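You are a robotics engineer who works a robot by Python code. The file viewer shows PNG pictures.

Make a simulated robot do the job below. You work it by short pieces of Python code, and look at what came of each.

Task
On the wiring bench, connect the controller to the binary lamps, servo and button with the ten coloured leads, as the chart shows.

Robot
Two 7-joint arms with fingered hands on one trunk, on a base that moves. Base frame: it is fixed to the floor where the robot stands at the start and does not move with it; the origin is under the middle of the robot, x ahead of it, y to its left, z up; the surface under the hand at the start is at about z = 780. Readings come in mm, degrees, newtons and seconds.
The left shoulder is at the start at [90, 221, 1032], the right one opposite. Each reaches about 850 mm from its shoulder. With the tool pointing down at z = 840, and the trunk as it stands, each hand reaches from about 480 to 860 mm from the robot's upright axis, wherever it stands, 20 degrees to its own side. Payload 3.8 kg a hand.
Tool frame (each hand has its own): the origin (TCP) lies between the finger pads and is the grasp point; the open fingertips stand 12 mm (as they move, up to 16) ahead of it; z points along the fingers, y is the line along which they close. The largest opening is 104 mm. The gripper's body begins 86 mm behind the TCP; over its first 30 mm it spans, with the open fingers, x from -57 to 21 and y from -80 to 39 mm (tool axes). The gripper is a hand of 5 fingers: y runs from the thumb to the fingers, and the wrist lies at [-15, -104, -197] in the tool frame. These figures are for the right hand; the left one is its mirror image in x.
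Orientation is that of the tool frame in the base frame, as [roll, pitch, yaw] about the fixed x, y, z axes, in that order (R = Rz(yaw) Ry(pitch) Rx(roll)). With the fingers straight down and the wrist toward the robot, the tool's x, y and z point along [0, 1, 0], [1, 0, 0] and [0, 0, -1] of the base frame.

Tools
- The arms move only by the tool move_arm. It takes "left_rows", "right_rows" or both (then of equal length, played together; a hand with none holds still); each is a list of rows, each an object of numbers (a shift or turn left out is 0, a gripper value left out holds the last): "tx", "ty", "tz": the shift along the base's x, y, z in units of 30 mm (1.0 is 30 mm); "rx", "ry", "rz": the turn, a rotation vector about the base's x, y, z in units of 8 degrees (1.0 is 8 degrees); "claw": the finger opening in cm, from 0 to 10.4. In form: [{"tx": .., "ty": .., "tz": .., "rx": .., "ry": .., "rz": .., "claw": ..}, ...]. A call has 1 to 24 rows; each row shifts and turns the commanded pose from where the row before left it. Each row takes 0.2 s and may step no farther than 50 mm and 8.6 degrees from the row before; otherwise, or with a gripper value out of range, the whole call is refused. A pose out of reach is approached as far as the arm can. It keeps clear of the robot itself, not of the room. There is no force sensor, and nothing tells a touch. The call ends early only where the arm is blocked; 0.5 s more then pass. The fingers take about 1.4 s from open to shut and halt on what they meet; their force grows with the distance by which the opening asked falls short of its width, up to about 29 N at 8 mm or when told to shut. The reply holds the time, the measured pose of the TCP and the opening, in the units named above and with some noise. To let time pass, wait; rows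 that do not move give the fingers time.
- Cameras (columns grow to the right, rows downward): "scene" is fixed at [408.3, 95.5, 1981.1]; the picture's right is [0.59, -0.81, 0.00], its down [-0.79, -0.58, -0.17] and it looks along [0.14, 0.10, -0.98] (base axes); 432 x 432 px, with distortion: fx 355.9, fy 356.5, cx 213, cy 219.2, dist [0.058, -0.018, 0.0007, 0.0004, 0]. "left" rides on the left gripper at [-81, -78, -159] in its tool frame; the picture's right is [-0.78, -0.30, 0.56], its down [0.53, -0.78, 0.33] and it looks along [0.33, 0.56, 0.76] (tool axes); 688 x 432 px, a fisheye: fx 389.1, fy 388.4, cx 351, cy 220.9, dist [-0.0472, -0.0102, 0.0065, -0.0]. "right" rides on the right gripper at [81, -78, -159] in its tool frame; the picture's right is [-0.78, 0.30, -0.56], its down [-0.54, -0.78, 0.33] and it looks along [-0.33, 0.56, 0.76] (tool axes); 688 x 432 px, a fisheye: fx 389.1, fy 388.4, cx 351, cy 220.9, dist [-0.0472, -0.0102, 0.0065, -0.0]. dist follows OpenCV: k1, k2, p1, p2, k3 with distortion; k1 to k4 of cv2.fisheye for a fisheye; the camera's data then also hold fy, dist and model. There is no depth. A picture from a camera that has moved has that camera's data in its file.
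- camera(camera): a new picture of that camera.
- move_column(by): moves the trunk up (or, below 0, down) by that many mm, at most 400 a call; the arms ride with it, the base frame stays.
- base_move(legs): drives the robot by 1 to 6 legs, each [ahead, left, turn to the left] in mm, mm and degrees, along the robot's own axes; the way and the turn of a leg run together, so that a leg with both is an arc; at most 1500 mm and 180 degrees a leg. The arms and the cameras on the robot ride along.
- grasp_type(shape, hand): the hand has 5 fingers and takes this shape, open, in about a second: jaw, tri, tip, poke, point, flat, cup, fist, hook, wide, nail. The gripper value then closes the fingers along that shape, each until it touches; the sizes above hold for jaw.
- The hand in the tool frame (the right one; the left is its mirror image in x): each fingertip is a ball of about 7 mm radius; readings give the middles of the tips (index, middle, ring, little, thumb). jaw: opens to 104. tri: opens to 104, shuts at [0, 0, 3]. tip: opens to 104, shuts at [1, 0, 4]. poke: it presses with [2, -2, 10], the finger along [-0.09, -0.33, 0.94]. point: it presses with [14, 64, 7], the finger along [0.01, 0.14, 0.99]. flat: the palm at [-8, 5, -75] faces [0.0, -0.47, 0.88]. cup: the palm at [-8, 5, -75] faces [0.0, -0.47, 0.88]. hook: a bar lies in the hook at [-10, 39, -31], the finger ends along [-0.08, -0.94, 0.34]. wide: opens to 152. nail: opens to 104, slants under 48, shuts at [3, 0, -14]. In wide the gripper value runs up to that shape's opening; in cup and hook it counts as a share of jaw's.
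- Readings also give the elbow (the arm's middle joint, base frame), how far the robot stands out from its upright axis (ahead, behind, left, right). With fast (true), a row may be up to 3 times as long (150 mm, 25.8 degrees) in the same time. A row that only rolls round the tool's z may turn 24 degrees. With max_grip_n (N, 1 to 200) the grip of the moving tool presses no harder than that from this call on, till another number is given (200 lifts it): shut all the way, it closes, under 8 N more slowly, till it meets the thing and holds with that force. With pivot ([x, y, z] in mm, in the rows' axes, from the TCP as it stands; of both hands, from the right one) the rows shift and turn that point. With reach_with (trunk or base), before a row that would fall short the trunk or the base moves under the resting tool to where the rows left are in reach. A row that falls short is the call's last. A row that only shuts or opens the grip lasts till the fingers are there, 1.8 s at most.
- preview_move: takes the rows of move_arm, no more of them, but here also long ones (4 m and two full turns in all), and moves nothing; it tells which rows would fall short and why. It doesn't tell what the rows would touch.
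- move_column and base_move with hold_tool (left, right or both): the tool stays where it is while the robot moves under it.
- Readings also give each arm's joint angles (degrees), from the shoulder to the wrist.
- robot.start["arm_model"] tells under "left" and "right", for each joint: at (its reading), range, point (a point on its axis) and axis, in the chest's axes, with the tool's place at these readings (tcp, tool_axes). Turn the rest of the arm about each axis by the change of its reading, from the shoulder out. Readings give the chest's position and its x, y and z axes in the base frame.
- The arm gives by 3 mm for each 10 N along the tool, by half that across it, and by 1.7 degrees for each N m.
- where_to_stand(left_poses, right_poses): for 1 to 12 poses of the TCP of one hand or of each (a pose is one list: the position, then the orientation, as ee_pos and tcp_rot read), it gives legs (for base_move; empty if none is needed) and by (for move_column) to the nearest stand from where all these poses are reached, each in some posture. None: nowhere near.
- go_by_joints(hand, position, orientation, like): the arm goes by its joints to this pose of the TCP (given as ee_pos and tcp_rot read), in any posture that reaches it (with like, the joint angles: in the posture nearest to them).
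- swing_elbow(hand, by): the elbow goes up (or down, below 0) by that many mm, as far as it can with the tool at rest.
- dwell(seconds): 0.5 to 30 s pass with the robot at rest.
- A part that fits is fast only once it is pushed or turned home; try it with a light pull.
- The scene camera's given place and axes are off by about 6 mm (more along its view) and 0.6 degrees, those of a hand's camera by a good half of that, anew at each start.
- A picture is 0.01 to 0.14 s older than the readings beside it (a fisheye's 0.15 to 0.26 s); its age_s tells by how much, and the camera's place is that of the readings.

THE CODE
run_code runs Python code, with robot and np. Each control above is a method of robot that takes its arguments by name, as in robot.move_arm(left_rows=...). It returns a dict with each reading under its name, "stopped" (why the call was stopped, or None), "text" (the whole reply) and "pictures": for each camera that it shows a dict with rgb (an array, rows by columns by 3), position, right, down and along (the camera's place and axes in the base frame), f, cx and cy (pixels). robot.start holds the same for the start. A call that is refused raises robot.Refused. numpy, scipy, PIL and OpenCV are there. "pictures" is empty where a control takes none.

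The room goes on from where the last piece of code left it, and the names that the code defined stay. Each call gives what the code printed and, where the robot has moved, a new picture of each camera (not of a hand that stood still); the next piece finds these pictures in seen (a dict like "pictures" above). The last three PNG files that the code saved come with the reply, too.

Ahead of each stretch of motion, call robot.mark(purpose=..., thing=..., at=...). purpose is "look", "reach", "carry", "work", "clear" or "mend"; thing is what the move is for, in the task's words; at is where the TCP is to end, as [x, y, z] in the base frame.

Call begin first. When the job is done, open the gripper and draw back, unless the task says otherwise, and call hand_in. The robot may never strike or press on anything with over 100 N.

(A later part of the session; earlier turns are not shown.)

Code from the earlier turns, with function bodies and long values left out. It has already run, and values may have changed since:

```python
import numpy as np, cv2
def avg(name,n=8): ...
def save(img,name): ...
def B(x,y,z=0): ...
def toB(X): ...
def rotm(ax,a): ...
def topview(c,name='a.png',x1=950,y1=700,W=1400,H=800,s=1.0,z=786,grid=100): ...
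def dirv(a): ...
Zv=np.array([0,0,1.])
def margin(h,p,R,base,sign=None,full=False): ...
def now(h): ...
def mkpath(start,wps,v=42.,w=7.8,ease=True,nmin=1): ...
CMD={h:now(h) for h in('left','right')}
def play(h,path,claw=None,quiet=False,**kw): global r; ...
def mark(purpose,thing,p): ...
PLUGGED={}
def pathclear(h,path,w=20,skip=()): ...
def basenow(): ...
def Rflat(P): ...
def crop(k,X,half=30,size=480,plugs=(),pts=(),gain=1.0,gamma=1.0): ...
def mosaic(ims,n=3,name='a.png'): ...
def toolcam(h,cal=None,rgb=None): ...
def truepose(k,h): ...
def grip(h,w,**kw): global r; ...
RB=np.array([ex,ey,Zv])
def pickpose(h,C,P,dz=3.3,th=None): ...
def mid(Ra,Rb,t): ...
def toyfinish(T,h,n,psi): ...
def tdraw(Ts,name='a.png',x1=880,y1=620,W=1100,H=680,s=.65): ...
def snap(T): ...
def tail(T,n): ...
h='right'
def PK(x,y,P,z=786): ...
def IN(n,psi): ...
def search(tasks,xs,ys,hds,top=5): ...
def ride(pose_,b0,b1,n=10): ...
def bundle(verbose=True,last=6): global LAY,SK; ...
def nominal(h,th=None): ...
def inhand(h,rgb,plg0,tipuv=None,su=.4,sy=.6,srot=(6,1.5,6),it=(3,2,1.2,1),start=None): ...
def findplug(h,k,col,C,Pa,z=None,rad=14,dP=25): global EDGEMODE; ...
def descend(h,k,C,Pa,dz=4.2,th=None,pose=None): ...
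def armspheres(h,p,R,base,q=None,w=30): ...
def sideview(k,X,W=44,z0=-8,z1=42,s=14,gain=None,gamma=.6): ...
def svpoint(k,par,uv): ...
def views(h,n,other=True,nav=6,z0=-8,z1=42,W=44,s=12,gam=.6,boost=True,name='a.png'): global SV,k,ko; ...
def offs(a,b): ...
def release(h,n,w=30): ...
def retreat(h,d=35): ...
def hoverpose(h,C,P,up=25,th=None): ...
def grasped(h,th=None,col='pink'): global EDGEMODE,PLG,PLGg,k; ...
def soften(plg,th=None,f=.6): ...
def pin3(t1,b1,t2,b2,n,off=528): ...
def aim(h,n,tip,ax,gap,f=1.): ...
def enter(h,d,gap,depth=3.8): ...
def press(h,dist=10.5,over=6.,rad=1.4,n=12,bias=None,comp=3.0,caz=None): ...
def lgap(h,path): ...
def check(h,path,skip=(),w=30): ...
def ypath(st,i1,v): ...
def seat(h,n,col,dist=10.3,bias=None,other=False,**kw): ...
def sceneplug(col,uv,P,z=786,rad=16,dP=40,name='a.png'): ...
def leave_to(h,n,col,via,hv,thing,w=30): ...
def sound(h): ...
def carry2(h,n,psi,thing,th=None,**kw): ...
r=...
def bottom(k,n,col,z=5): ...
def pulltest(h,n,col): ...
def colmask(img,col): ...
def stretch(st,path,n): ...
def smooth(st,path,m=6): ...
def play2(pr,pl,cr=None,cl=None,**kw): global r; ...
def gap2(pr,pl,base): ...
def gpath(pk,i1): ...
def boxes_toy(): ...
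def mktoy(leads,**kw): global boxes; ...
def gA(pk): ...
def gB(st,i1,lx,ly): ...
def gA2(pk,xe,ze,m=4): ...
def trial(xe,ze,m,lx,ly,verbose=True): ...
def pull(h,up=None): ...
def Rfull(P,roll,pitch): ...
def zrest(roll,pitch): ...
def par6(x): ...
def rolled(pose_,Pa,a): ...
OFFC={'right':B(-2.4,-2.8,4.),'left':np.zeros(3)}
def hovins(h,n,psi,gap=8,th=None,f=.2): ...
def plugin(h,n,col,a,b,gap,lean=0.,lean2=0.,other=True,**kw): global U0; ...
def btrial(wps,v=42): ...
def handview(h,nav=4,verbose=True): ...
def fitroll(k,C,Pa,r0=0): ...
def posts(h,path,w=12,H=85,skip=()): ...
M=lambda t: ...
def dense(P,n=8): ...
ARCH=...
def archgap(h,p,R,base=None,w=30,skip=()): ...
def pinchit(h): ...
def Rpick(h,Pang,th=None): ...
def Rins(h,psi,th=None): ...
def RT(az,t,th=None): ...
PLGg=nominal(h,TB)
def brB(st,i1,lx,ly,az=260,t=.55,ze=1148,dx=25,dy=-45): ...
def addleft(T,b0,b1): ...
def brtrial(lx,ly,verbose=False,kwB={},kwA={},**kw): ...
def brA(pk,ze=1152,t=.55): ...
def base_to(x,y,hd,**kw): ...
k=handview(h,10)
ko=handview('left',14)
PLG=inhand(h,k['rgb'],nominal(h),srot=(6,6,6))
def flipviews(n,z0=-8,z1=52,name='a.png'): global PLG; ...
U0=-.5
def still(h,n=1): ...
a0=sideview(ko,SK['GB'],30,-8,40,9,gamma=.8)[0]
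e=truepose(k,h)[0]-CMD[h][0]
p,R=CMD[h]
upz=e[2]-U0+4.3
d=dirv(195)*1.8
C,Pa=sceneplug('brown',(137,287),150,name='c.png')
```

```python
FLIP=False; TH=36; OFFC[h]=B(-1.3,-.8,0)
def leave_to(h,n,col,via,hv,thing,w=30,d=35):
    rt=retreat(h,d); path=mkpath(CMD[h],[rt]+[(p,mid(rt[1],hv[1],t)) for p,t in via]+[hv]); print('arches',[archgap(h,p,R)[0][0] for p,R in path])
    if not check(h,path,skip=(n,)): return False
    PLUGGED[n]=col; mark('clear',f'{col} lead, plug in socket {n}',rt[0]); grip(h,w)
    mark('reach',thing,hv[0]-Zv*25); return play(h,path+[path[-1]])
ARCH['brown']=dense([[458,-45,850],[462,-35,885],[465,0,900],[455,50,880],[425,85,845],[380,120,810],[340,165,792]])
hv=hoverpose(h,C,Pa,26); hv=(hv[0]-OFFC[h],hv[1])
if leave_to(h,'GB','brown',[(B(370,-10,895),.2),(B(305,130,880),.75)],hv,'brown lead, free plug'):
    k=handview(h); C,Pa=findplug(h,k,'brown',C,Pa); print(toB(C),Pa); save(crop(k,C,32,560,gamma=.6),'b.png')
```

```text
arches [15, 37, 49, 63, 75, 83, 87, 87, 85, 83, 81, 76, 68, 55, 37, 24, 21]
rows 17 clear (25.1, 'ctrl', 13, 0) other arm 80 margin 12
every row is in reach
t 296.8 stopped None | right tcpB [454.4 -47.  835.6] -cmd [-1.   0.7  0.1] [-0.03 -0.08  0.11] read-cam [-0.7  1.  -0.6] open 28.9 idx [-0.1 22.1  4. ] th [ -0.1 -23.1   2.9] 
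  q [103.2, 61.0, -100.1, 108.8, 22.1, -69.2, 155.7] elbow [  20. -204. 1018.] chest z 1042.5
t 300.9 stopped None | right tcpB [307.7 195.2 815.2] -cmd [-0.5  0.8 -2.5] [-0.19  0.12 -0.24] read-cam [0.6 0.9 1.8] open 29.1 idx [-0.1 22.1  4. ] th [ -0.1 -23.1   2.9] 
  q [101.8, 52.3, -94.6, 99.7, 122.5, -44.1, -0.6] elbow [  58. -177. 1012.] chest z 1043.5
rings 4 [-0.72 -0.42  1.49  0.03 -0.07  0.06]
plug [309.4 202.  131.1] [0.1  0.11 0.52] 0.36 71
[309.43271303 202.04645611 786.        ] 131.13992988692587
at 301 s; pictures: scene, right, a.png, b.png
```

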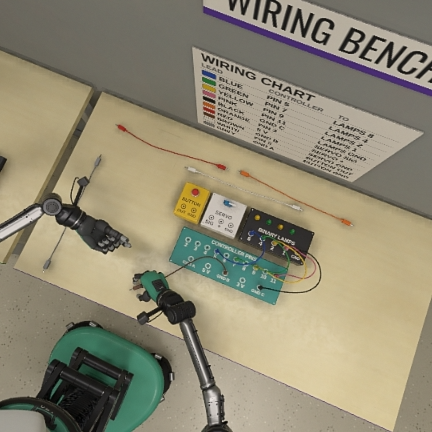

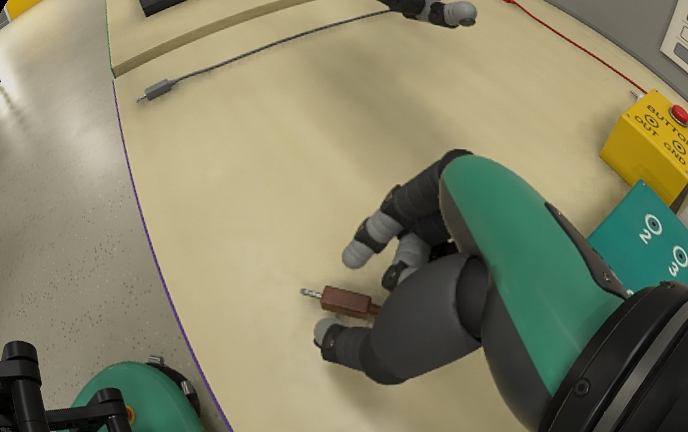

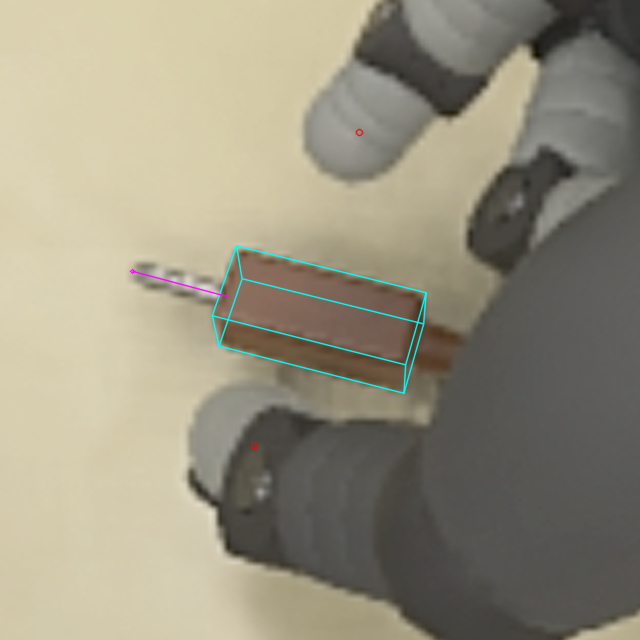

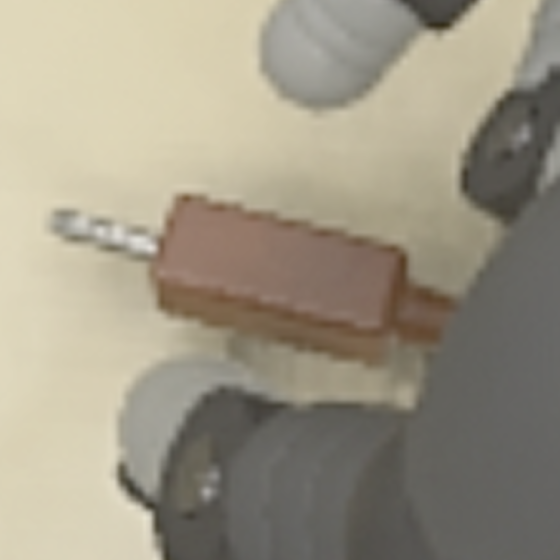

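```python
print(toB(truepose(k,h)[0]).round(1))
descend(h,k,C,Pa,dz=3.7); pinchit(h); grasped(h,None,'brown'); sound(h)
```

```text
[307.2 196.  815.5]
t 302.2 stopped None | right tcpB [312.1 197.3 793.3] -cmd [-2.4  0.8 -0.2] [ 0.1  -0.02  0.07] read-cam [ 2.3  0.7 -0.9] open 29.5 idx [-0.1 22.1  4. ] th [ -0.1 -23.1   2.9] 
  q [98.0, 50.0, -93.6, 95.7, 123.4, -44.1, -5.7] elbow [  68. -170. 1001.] chest z 1043.5
t 304.0 stopped None | right tcpB [311.9 197.2 793.1] -cmd [-2.6  0.7 -0.5] [ 0.08 -0.    0.05] read-cam [ 2.3  0.7 -0.9] open 8.6 idx [2.5 8.6 3.9] th [  0.1 -12.5   2. ] 
  q [98.0, 50.0, -93.6, 95.8, 123.3, -44.1, -5.7] elbow [  68. -170. 1001.] chest z 1043.5
rings 2 [ 0.   -0.92  1.43  0.08  0.01  0.06]
inhand [ 2.3 -1.1  0.   0.1 -0.   1.2] res 0.4 25
plug [308.7 204.3 787.1] tips z 791.1 791.2
sound True [ 2.4 21.1  1.9]
at 304 s; pictures: scene, right, a.png
```

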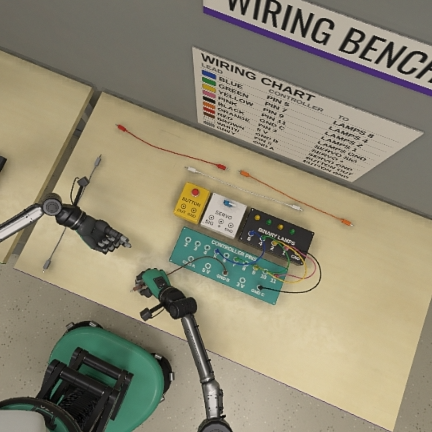

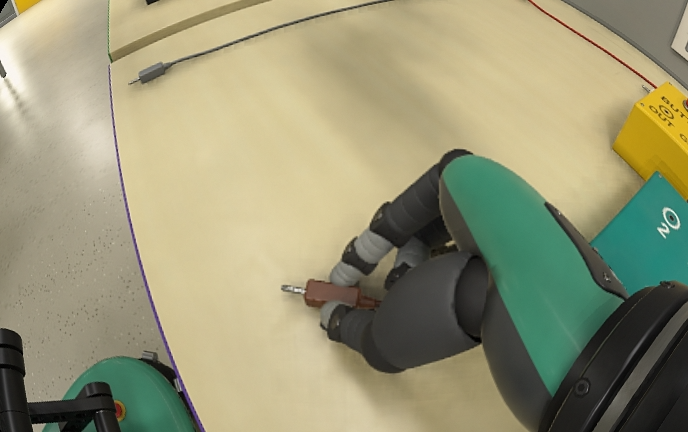

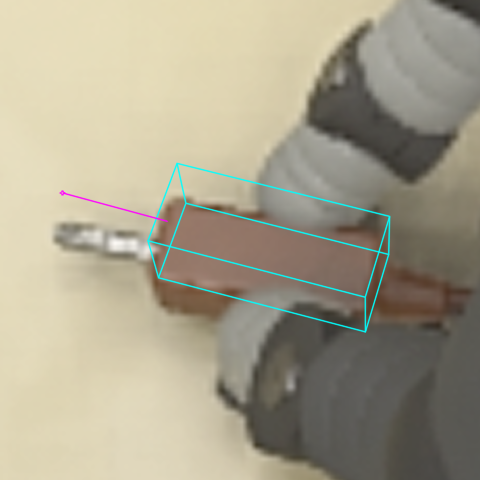

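```python
def refit(starts=([2,1,0,0,0,9],[0,0,0,0,0,0],[2,2,0,0,0,14],[0,-1,0,0,0,-8]),srot=(3,1,10),th=None):
    global PLG,PLGg
    out=[]
    for s0 in starts:
        P_=inhand(h,k['rgb'],nominal(h,th),srot=srot,start=np.array(s0,float),it=(2,1.2,1)); out.append(P_)
    kt=toolcam(h,rgb=k['rgb']); mosaic([crop(kt,out[0][0]+out[0][1][:,0]*4,30,420,plugs=[P_],gamma=.7) for P_ in out],2); return out
out=refit()
```

```text
inhand [1.7 1.9 0.  0.4 0.  7.9] res 0.18 38
inhand [ 2.2 -0.9  0.   0.  -0.  -0.3] res 0.38 25
inhand [1.7 1.9 0.  0.4 0.  8. ] res 0.16 38
inhand [ 1.8 -0.4 -0.  -0.  -0.  -3. ] res 0.43 25
at 304 s; pictures: a.png
```

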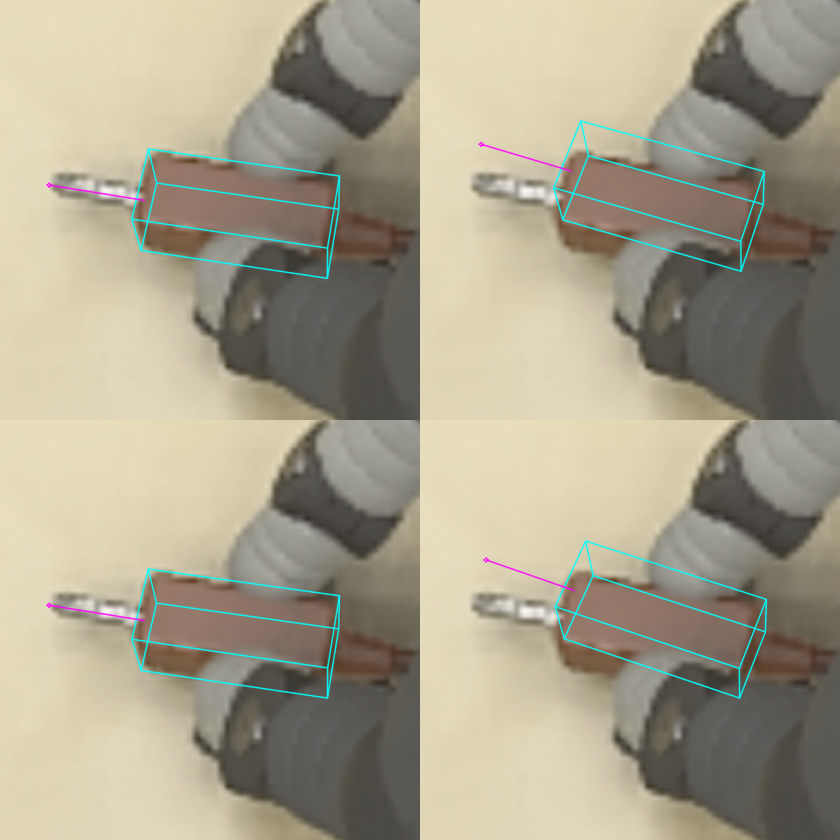

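```python
PLG=PLGg=out[2]; i2=hovins(h,'sGND',124,9,f=.6); st=CMD[h]; M=lambda t:mid(st[1],i2[1],t)
def toy_second(col,n1,psi1,tailC,tailP,path_fn,n2,psi2):
    "lead with one end in n1 and the free end laid as seen; then carried to n2"
    T=mktoy({col:(tailC[0]-np.cos(np.radians(tailP))*380,tailC[1]-np.sin(np.radians(tailP))*380,tailP+180)},EI=1.1e-4,k0=1.1); return T
def toyset(col,n1,tb,tP):
    T=mktoy({col:(330,-100,270)},EI=1.1e-4,k0=1.1); T.wait(.2); Rb=Rflat(tP); Ra=Rflat(270)@rotm([0,1,0],np.pi/2)
    A0=T.plug(col+'A'); B0=T.plug(col+'B')
    for e in'AB': T.setm('m'+col+e,RB@T.plug(col+e)[0],RB@T.plug(col+e)[1]); T.d.eq_active[T.m.equality(col+e).id]=1
    Ra=Rflat(tP+180)@rotm([0,1,0],np.pi/2); Ra=Ra if Ra[2,0]<0 else Rflat(tP+180)@rotm([0,1,0],-np.pi/2)
    for t in np.linspace(0,1,300):
        up_=Zv*120*np.sin(np.pi*t)
        T.setm('m'+col+'A',RB@(A0[0]*(1-t)+(SK[n1]+Zv*14.2)*t+up_),RB@mid(A0[1],Ra,t)); T.setm('m'+col+'B',RB@(B0[0]*(1-t)+tb*t+up_*.3),RB@mid(B0[1],Rb,t)); T.wait(.01)
    T.wait(.4); return T
res=[]
paths=[mkpath(st,[(st[0]+B(0,0,45),M(.08)),(B(440,110,905),M(.6)),(i2[0]+B(-45,40,15),M(.97)),i2]),
       mkpath(st,[(st[0]+B(0,0,45),M(.08)),(B(420,60,950),M(.55)),(i2[0]+B(-45,25,35),M(.95)),i2])]
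for path in paths:
    T=toyset('brown','GB',B(308,203,786.2),131); res.append(snap(T)); T.grab('brownB',h,*st); T.run(path); toyfinish(T,h,'sGND',124); res.append(snap(T))
    print([archgap(h,p,R,skip=('brown',))[0][0] for p,R in path],posts(h,path),lgap(h,path),min(int(margin(h,p,R,basenow(),-1)) for p,R in path))
tdraw(res)
```

```text
[161, 185, 190, 182, 171, 152, 134, 120, 103, 77, 54, 38, 37, 36, 38] (24.6, '5', 8, 13) 61 39
[161, 186, 185, 173, 155, 138, 123, 107, 87, 66, 43, 31, 37, 37, 38] (22.4, '5', 5, 11) 68 39
at 304 s; pictures: a.png
```

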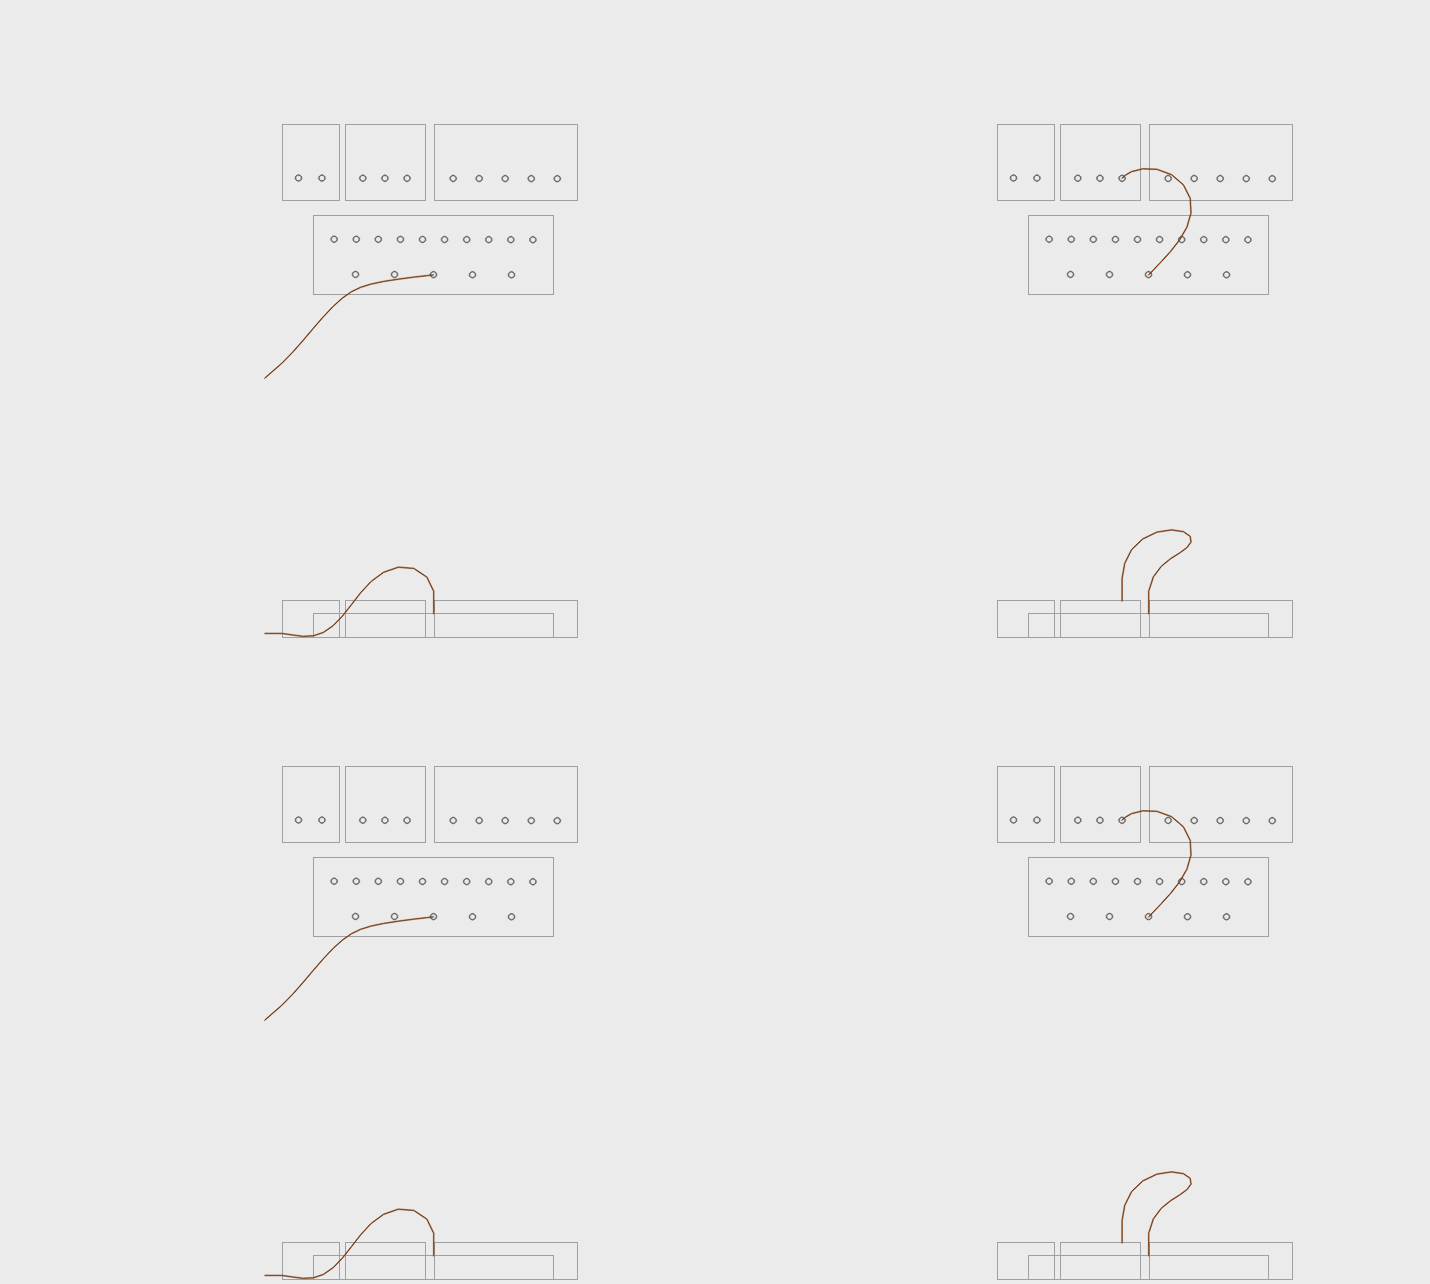

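```python
i2=hovins(h,'sGND',129,9,f=.6); st=CMD[h]; M=lambda t:mid(st[1],i2[1],t)
path=mkpath(st,[(st[0]+B(0,0,45),M(.08)),(B(420,75,945),M(.55)),(i2[0]+B(-45,32,33),M(.95)),i2]); print(posts(h,path))
if check(h,path[2:],w=12):
    mark('carry','brown lead, plug to SERVO GND',i2[0]); play(h,path+[path[-1]]); views(h,'sGND')
```

```text
(22.3, '5', 8, 12)
rows 12 clear (34.6, 'servo', 5, 11) other arm 71 margin 39
every row is in reach
t 307.3 stopped None | right tcpB [604.   1. 881.] -cmd [-1.5  0.1  0.9] [ 0.07  0.16 -0.12] read-cam [ 1.2  0.9 -0.5] open 5.4 idx [1.  7.9 4.1] th [  1.3 -13.6   3.3] 
  q [114.1, 29.8, -110.7, 65.2, 39.2, -36.5, 13.7] elbow [ 127.  -88. 1063.] chest z 1046.0
rings 9 [ 0.82 -1.31 -0.42  0.01 -0.13 -0.04]
rings 10 [-0.58 -1.13  1.05 -0.18 -0.09 -0.16]
right dirs [array([-0.48, -0.88]), array([-0.98, -0.18])] true-cmd [-1.4  1.1  0.7]
at 307 s; pictures: scene, right, a.png
```

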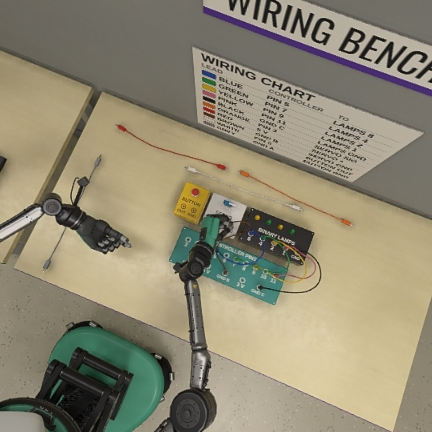

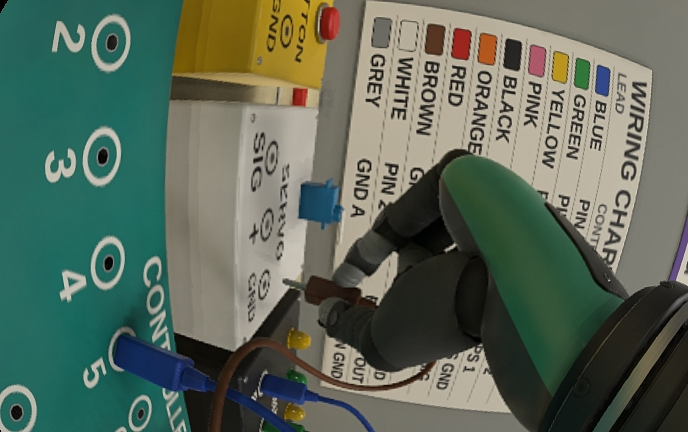

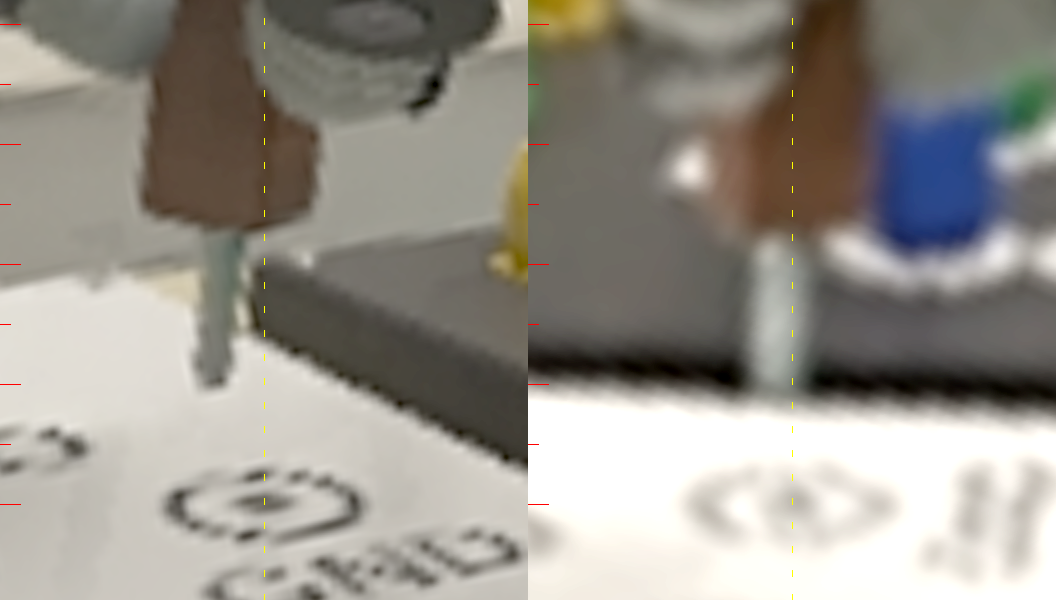

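```python
ok=plugin(h,'sGND','brown',-4.3,-1.1,10.3,2.2,1.0); print('seated',ok)
```

```text
t 308.6 stopped None | right tcpB [605.1  -3.5 865.2] -cmd [-0.2  0.4 -0.5] [ 0.26  0.15 -0.04] read-cam [0.1 0.5 1.3] open 5.8 idx [1.  7.9 4.1] th [  0.3 -13.6   2.6] 
  q [112.4, 30.0, -110.4, 64.7, 37.0, -35.5, 15.2] elbow [ 126.  -89. 1055.] chest z 1045.9
rings 7 [ 1.19 -1.36 -0.46 -0.    0.13  0.08]
rings 9 [-1.32  0.33  0.6  -0.12 -0.08 -0.16]
right dirs [array([-0.46, -0.89]), array([-0.98, -0.18])] true-cmd [-0.6  1.4  1.1]
after entry, lower edge 11.1
t 311.9 stopped None | right tcpB [604.2  -2.1 852.4] -cmd [-0.6  3.2  7.5] [ 0.13 -0.53  0.15] read-cam [-0.3  0.3  0.5] open 6.3 idx [1.  8.2 3.9] th [ -1.2 -10.6   2.2] 
  q [112.5, 30.1, -112.2, 65.3, 34.2, -34.7, 19.0] elbow [ 131.  -89. 1049.] chest z 1043.6
rings 6 [ 4.41 -1.5  -1.79  0.07  0.32  0.12]
right dirs [array([-0.46, -0.89])] true-cmd [-1.3  4.   8.9]
lower edge -0.4
t 312.8 stopped None | right tcpB [604.8  -2.6 855.9] -cmd [-0.5  0.5 -2. ] [0.21 0.14 0.04] read-cam [ 0.5  0.4 -0.1] open 6.3 idx [2.1 9.2 4. ] th [  2.4 -11.2   1.7] 
  q [113.3, 30.1, -112.2, 65.5, 36.3, -35.2, 17.2] elbow [ 130.  -91. 1051.] chest z 1041.7
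rings 6 [-0.83 -1.19 -0.64  0.09  0.05  0.03]
right dirs [array([-0.46, -0.89])] true-cmd [-1.2  1.4 -1.9]
lower edge pressed / pulled -0.4 -0.3
seated True
at 313 s; pictures: scene, right, c.png, b.png
```

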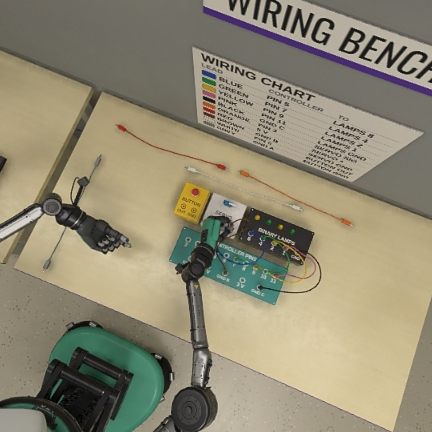

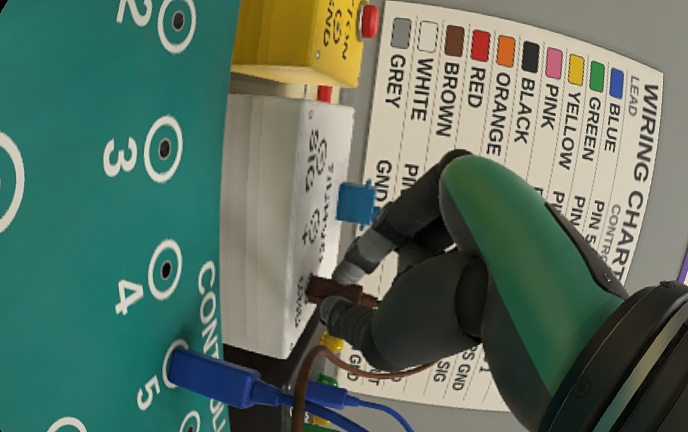

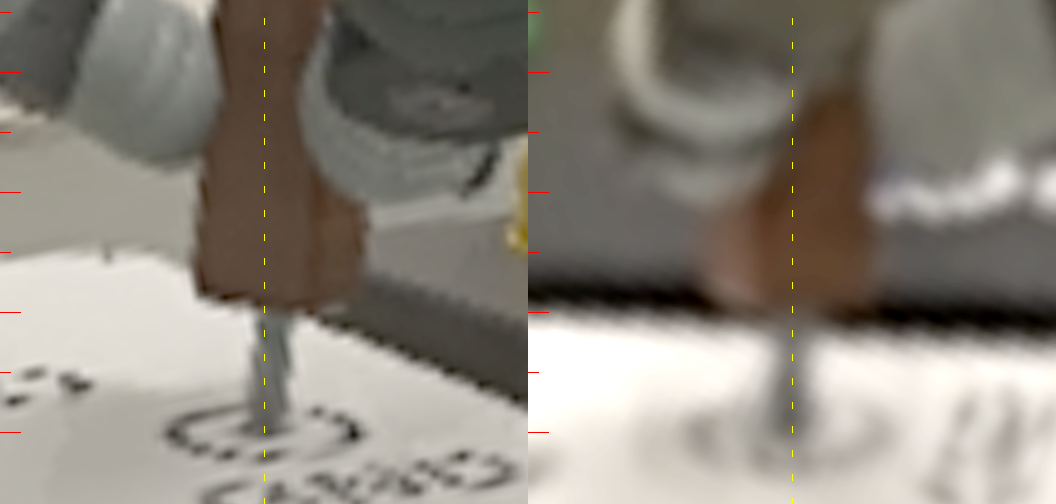

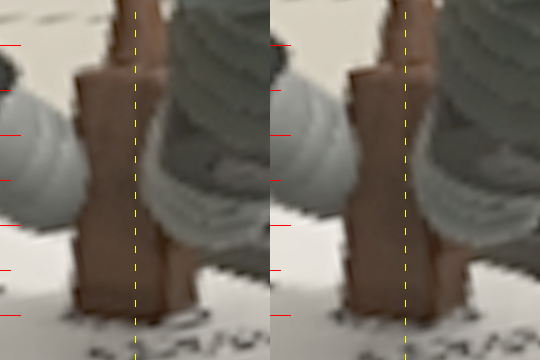

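```python
sc=avg('scene',8); topview(sc,'a.png',x1=950,y1=1000,W=1400,H=800,s=1.0)
Cr,Pr=sceneplug('red',B(792,481,786),90,name='b.png'); Cr2,Pr2=sceneplug('red',B(793,102,786),270,name=None)
pkr=pickpose(h,Cr,Pr,4.2)
def RT(az,t,th=None): return mid(Rpick(h,az,th),Rins(h,az,th),t)
tasks={'pick':(h,pkr),'up':(h,(B(760,470,1050),RT(90,.35))),'hang':(h,(B(680,450,1150),RT(95,.55)))}
search(tasks,[-100,-70,-40],[300,360,420,480],[0,8,16,24],top=16)
S=armspheres('left',*CMD['left'],basenow(),r['left_joint angles']); print(np.c_[toB(S[0])-[*basenow()[:2],0],S[1]][[0,5,9,17,20,21,22,23,24,25,27,30,33]].round())
```

```text
scene plug [792. 481. 786.] 77.5
scene plug [795. 101. 786.] 277.5
['pick', 'up', 'hang']
(25, (-40, 480, 16), [57, 34, 25])
(24, (-40, 360, 24), [58, 25, 24])
(23, (-70, 480, 24), [56, 35, 23])
(22, (-40, 420, 24), [64, 37, 22])
(20, (-40, 480, 24), [68, 37, 20])
(15, (-70, 420, 24), [51, 15, 25])
(-99, (-100, 300, 0), [-99, -99, -99])
(-99, (-100, 300, 8), [-99, -99, -99])
(-99, (-100, 300, 16), [-99, -99, -99])
(-99, (-100, 300, 24), [-99, -99, -99])
(-99, (-100, 360, 0), [-99, -99, -99])
(-99, (-100, 360, 8), [-99, -99, -99])
(-99, (-100, 360, 16), [-99, -99, -99])
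(-99, (-100, 360, 24), [-99, -99, -99])
(-99, (-100, 420, 0), [-99, -99, -99])
(-99, (-100, 420, 8), [-99, -99, -99])
[[ 634.  -18.  914.    7.]
 [ 643.  -17.  957.    7.]
 [ 649.   56.  957.   19.]
 [ 593.   60.  930.   12.]
 [ 626.   81.  937.   36.]
 [ 637.  102.  970.   40.]
 [ 647.  140. 1004.   45.]
 [ 657.  184. 1035.   48.]
 [ 666.  223. 1065.   35.]
 [ 748.  150.  994.   22.]
 [ 366.  339. 1061.   55.]
 [ 511.  261. 1051.   32.]
 [ 656.  184. 1041.   45.]]
at 313 s; pictures: a.png, b.png
```

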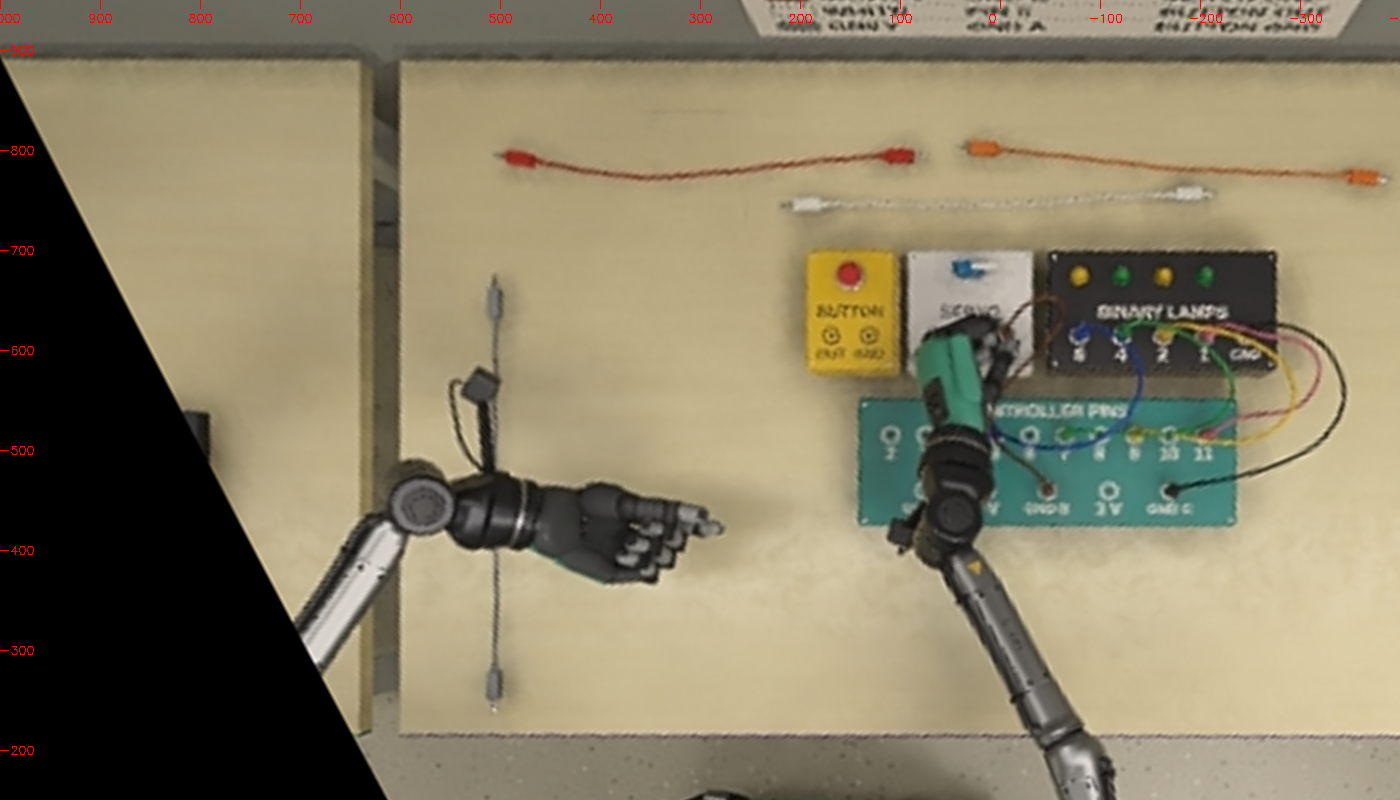

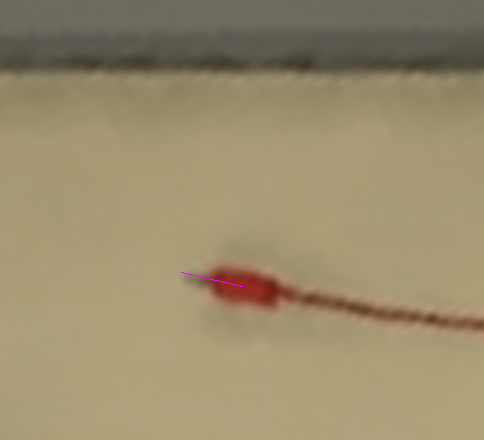

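```python
tasks={'pick':(h,pkr),'hov':(h,hoverpose(h,Cr,Pr,26)),'up':(h,(B(735,455,1000),RT(85,.3))),'up2':(h,(B(680,430,1100),RT(90,.5))),'hang':(h,(B(600,400,1150),RT(95,.55)))}
search(tasks,[-70,-40],[260,310,360,410],[12,18,24,30],top=10)
tasks={'land':(h,(B(275,60,1140),RT(100,.55))),'mid':(h,(B(320,70,1030),RT(100,.65))),'s+':(h,IN('s+',126)),'tail':(h,PK(325,60,155)),'5V':(h,IN('5V',150)),'s+mid':(h,(B(450,90,930),RT(115,.9)))}
search(tasks,[-220,-190,-160],[150,200,250,300],[-5,3,10],top=10)
```

```text
['pick', 'hov', 'up', 'up2', 'hang']
(20, (-70, 410, 18), [37, 44, 41, 30, 20])
(19, (-70, 360, 18), [24, 34, 25, 19, 21])
(19, (-40, 360, 18), [46, 49, 41, 28, 19])
(19, (-40, 410, 12), [41, 45, 38, 29, 19])
(18, (-40, 310, 18), [34, 39, 29, 18, 19])
(18, (-40, 360, 12), [29, 35, 26, 18, 20])
(17, (-70, 310, 24), [30, 38, 28, 17, 19])
(17, (-70, 360, 24), [43, 49, 42, 28, 17])
(17, (-40, 410, 18), [54, 58, 42, 27, 17])
(16, (-70, 310, 30), [46, 51, 41, 27, 16])
['land', 'mid', 's+', 'tail', '5V', 's+mid']
(25, (-220, 300, 3), [25, 27, 59, 28, 35, 39])
(23, (-220, 250, 10), [23, 23, 60, 33, 27, 33])
(21, (-220, 300, 10), [25, 21, 64, 29, 30, 33])
(21, (-190, 250, 3), [21, 21, 59, 34, 26, 35])
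(21, (-190, 300, 3), [25, 21, 61, 30, 28, 32])
(21, (-160, 300, -5), [22, 21, 56, 31, 27, 33])
(20, (-190, 300, -5), [20, 24, 50, 29, 34, 38])
(19, (-220, 150, -5), [19, 26, 20, 37, 42, 31])
(19, (-220, 250, -5), [19, 27, 37, 30, 40, 40])
(19, (-220, 250, 3), [19, 22, 54, 32, 33, 35])
at 313 s; pictures: none, as the robot has not moved
```

```python
bE=(-45,350,18); bF=(-195,245,3); b0=basenow(); PLGg=nominal(h); i1=hovins(h,'s+',128,9)
def rA(pk):
    a=mkpath(pk,[(pk[0]+B(0,-5,50),pk[1]),(B(738,455,1000),RT(85,.3)),(B(680,440,1110),RT(92,.5)),(B(500,420,1152),RT(115,.55))],v=44,ease=False)
    return [(pk[0]+Zv*12,pk[1])]+a[:8]+smooth(a[7],a[8:],5)
def land(st,i1,lx,ly,az=105,t=.55,ze=1145,dx=22,dy=0,mid_=(430,20,945)):
    Ra=RT(az,t); a=smooth(st,mkpath(st,[(B(lx,ly,ze),Ra)],v=45,ease=False),5); b=[(B(lx+dx*f,ly+dy*f,ze-50*f),Ra) for f in(.15,.35,.6,1)]
    c=mkpath(b[-1],[(B(lx+dx*2.2,ly+dy*2,1035),mid(Ra,i1[1],.2)),(B(mid_[0],ly+mid_[1],mid_[2]),mid(Ra,i1[1],.7)),(i1[0]+B(-45,32,18),i1[1]),i1],v=40)
    return a+b+c
def trial(col,lead,pk,pa,bP,bI,n,psi,lx,ly,others={},verbose=False,kwB={},**kw):
    rr=ride(pa[-1],bP,bI,n=11); i1=hovins(h,n,psi,9); pb=land(rr[-1],i1,lx,ly,**kwB)
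    T=mktoy({col:lead,**others},EI=1.1e-4,k0=1.1,**kw); T.wait(.3); T.grab(col+'A',h,*pk); tr=[]
    for x in pa+[pa[-1]]*3+rr+[rr[-1]]*3+pb: T.run([x]); tr.append(tail(T,col+'B')[0])
    if verbose:
        print(np.array(tr[6::2]).astype(int).tolist()); L0=ride(CMD['left'],basenow(),bP)[-1]; L1=ride(CMD['left'],basenow(),bI)[-1]
        print('m',[int(margin(h,p,R,bP,-1)) for p,R in pa[::2]],[int(margin(h,p,R,bI,-1)) for p,R in pb[::2]],toB(rr[-1][0]).round(),'gap',min(gap2(pa,[L0],bP)),min(gap2(pb,[L1],bI)),'posts',posts(h,pb),'arch',min(archgap(h,p,R,bI)[0] for p,R in pb[-10:]))
    toyfinish(T,h,n,psi); print((lx,ly,kwB,kw),len(pa),len(pb),tail(T,col+'B'),[(o,tail(T,o+'A')[0].tolist()) for o in others]); return snap(T)
ARCH['brown']=dense([[458,-45,850],[470,-30,880],[500,5,895],[530,12,900],[570,-20,905],[610,-52,915],[630,-48,925],[625,-20,915],[608,-5,890],[606,-4,870]])
OT={'white':(744,192,90),'grey':(266,504,180)}; pk0=pickpose(h,B(792,481,786),90,4.2)
res=[trial('red',(792,481,90),pk0,rA(pk0),bE,bF,'s+',128,275,100,OT,True),trial('red',(792,481,90),pk0,rA(pk0),bE,bF,'s+',128,275,100,mu=.35,mp=.004),trial('red',(792,481,90),pk0,rA(pk0),bE,bF,'s+',128,270,140,kwB=dict(az=120)),trial('red',(792,481,90),pk0,rA(pk0),bE,bF,'s+',128,265,80,kwB=dict(az=120,dy=10))]
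tdraw(res)
```

```text
[[758, 177, 791], [731, 274, 795], [719, 307, 795], [649, 401, 798], [542, 367, 817], [537, 315, 830], [526, 409, 823], [525, 341, 825], [528, 329, 825], [482, 335, 823], [441, 170, 831], [390, 162, 823], [357, 131, 822], [359, 54, 833], [363, 152, 823], [356, 91, 822], [318, 30, 824], [284, 84, 816], [296, 0, 814], [302, 20, 795], [303, 16, 795], [308, 2, 792], [323, 6, 786], [323, 7, 786], [322, 19, 786], [324, 26, 786]]
m [30, 36, 41, 35, 27, 29, 24, 20, 17] [17, 16, 15, 17, 17, 19, 24, 25, 33, 43, 52, 59] [ 350.  172. 1152.] gap 164 99 posts (43.6, '5', 8, 21) arch (20, 'brown', 5)
(275, 100, {}, {}) 18 23 (array([324.,  27., 786.]), np.float64(151.0), np.float64(-0.0)) [('white', [743.0, 192.0, 786.0]), ('grey', [266.0, 504.0, 786.0])]
(275, 100, {}, {'mu': 0.35, 'mp': 0.004}) 18 23 (array([327.,  58., 786.]), np.float64(140.0), np.float64(-0.0)) []
(270, 140, {'az': 120}, {}) 18 24 (array([332.,  78., 786.]), np.float64(143.0), np.float64(-0.0)) []
(265, 80, {'az': 120, 'dy': 10}, {}) 18 23 (array([327.,  14., 786.]), np.float64(152.0), np.float64(-0.0)) []
at 313 s; pictures: a.png
```

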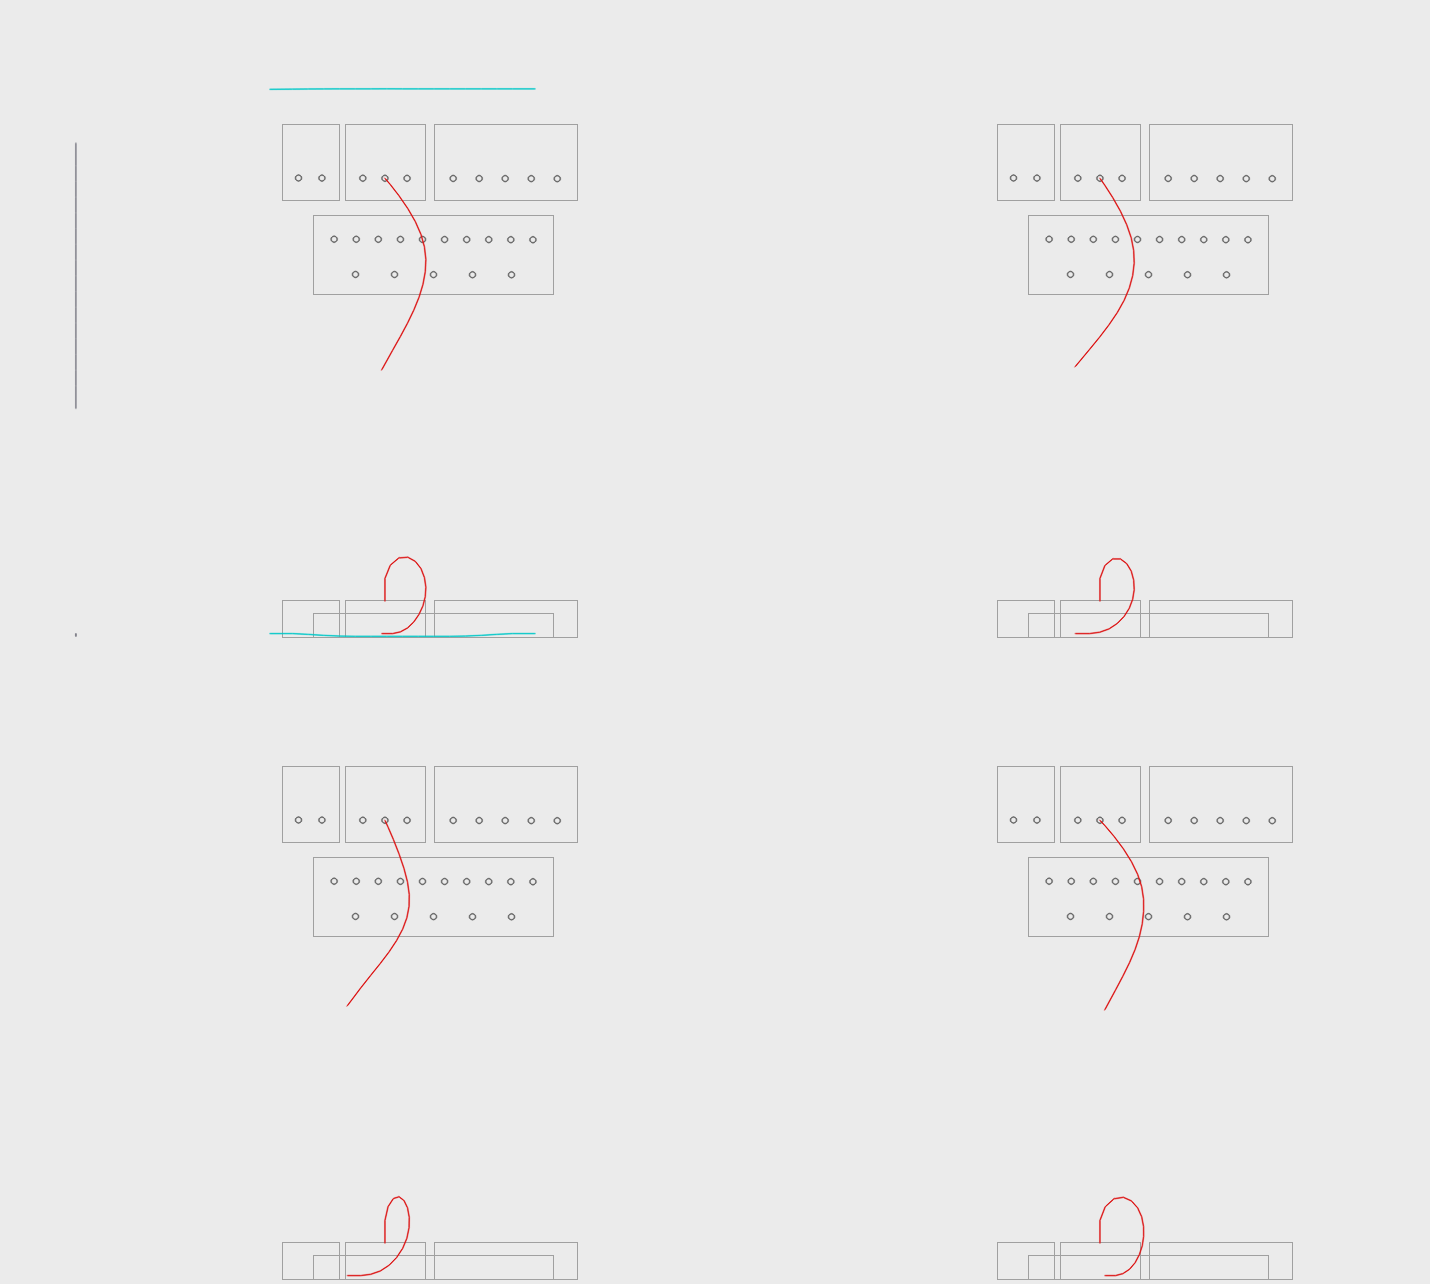

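```python
hv=hoverpose(h,Cr,78,26); rt=retreat(h)
pre=ride((hv[0]+B(-45,-15,115),hv[1]),bE,b0)[-1]; pre=(pre[0],mid(rt[1],pre[1],.45))
pr=mkpath(CMD[h],[rt,pre]); print(toB(pre[0]).round(),[archgap(h,p,R)[0][0] for p,R in pr]); rr=ride(pre,b0,bE); print(pathclear(h,rr,30),[archgap(h,p,R,tuple(np.array(b0)+(np.array(bE)-b0)*(lambda t:t*t*(3-2*t))((i+1)/10)))[0][0] for i,(p,R) in enumerate(rr)])
if check(h,pr,skip=('sGND',)):
    PLUGGED['sGND']='brown'; mark('clear','brown lead, plug in socket SERVO GND',rt[0]); grip(h,30); mark('reach','red lead',pkr[0])
    if play(h,pr):
        base_to(*bE); st=CMD[h]; p2=mkpath(st,[(hv[0]+B(-8,-3,40),mid(st[1],hv[1],.85)),hv])
        if check(h,p2):
            play(h,p2+[p2[-1]]); OFFC[h]=(now(h)[0]-CMD[h][0]+np.array(r['right_ee_pos'])-B(1.1,.4,.5)-CMD[h][0])*.45; k=handview(h,6); C,Pa=findplug(h,k,'red',Cr,78); print(toB(C),Pa,toB(OFFC[h]).round(1)); save(crop(k,C,32,560,gamma=.6),'b.png')
```

```text
[563.  94. 933.] [-2, 8, 20, 32, 44, 56, 66, 73, 75]
(80.5, 'btn', 5, 2) [85, 115, 160, 206, 208, 190, 176, 171, 172, 172]
rows 9 clear (24.2, 'servo', 5, 0) other arm 57 margin 51
every row is in reach
t 314.4 stopped None | right tcpB [604.5  -3.2 856.5] -cmd [-0.8 -0.1 -1.5] [ 0.21  0.11 -0.06] read-cam [ 0.2 -0.1 -0.3] open 32.3 idx [ 0.6 23.8  4.6] th [  0.5 -23.3   3.8] 
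  q [113.3, 30.1, -112.2, 65.5, 36.3, -35.3, 17.2] elbow [ 127.  -90. 1048.] chest z 1042.0
t 316.7 stopped None | right tcpB [561.4  95.4 930.2] -cmd [-1.1  1.6 -2.5] [-0.08  0.39  0.15] read-cam [ 2.1 -0.1  1.1] open 32.0 idx [-0.3 21.7  4.3] th [  0.5 -23.3   3.8] 
  q [117.0, 27.9, -96.9, 71.1, 53.2, -55.9, 45.7] elbow [ 129.  -78. 1077.] chest z 1041.5
base [-43.2 354.6  17.8] None 319.2
rows 9 clear (28.3, 'table', 5, 8) other arm 81 margin 47
every row is in reach
t 321.5 stopped None | right tcpB [785.4 476.7 817. ] -cmd [ 1.2 -0.2 -0.7] [ 0.05 -0.    0.07] read-cam [ 1.2 -0.3 -0.9] open 32.0 idx [-0.3 21.7  4.3] th [  0.5 -23.3   3.8] 
  q [97.8, 23.4, -83.9, 49.3, 61.5, -40.2, 77.9] elbow [400. 166. 990.] chest z 1042.0
rings 0 [0. 0. 0. 0. 0. 0.]
plug [791.6 479.3  80.3] [0.05 0.1  0.44] 0.21 71
[791.55232633 479.34985042 786.        ] 80.3445475611583 [ 1.1 -0.5 -1.3]
at 322 s; pictures: scene, right, left, a.png, b.png
```

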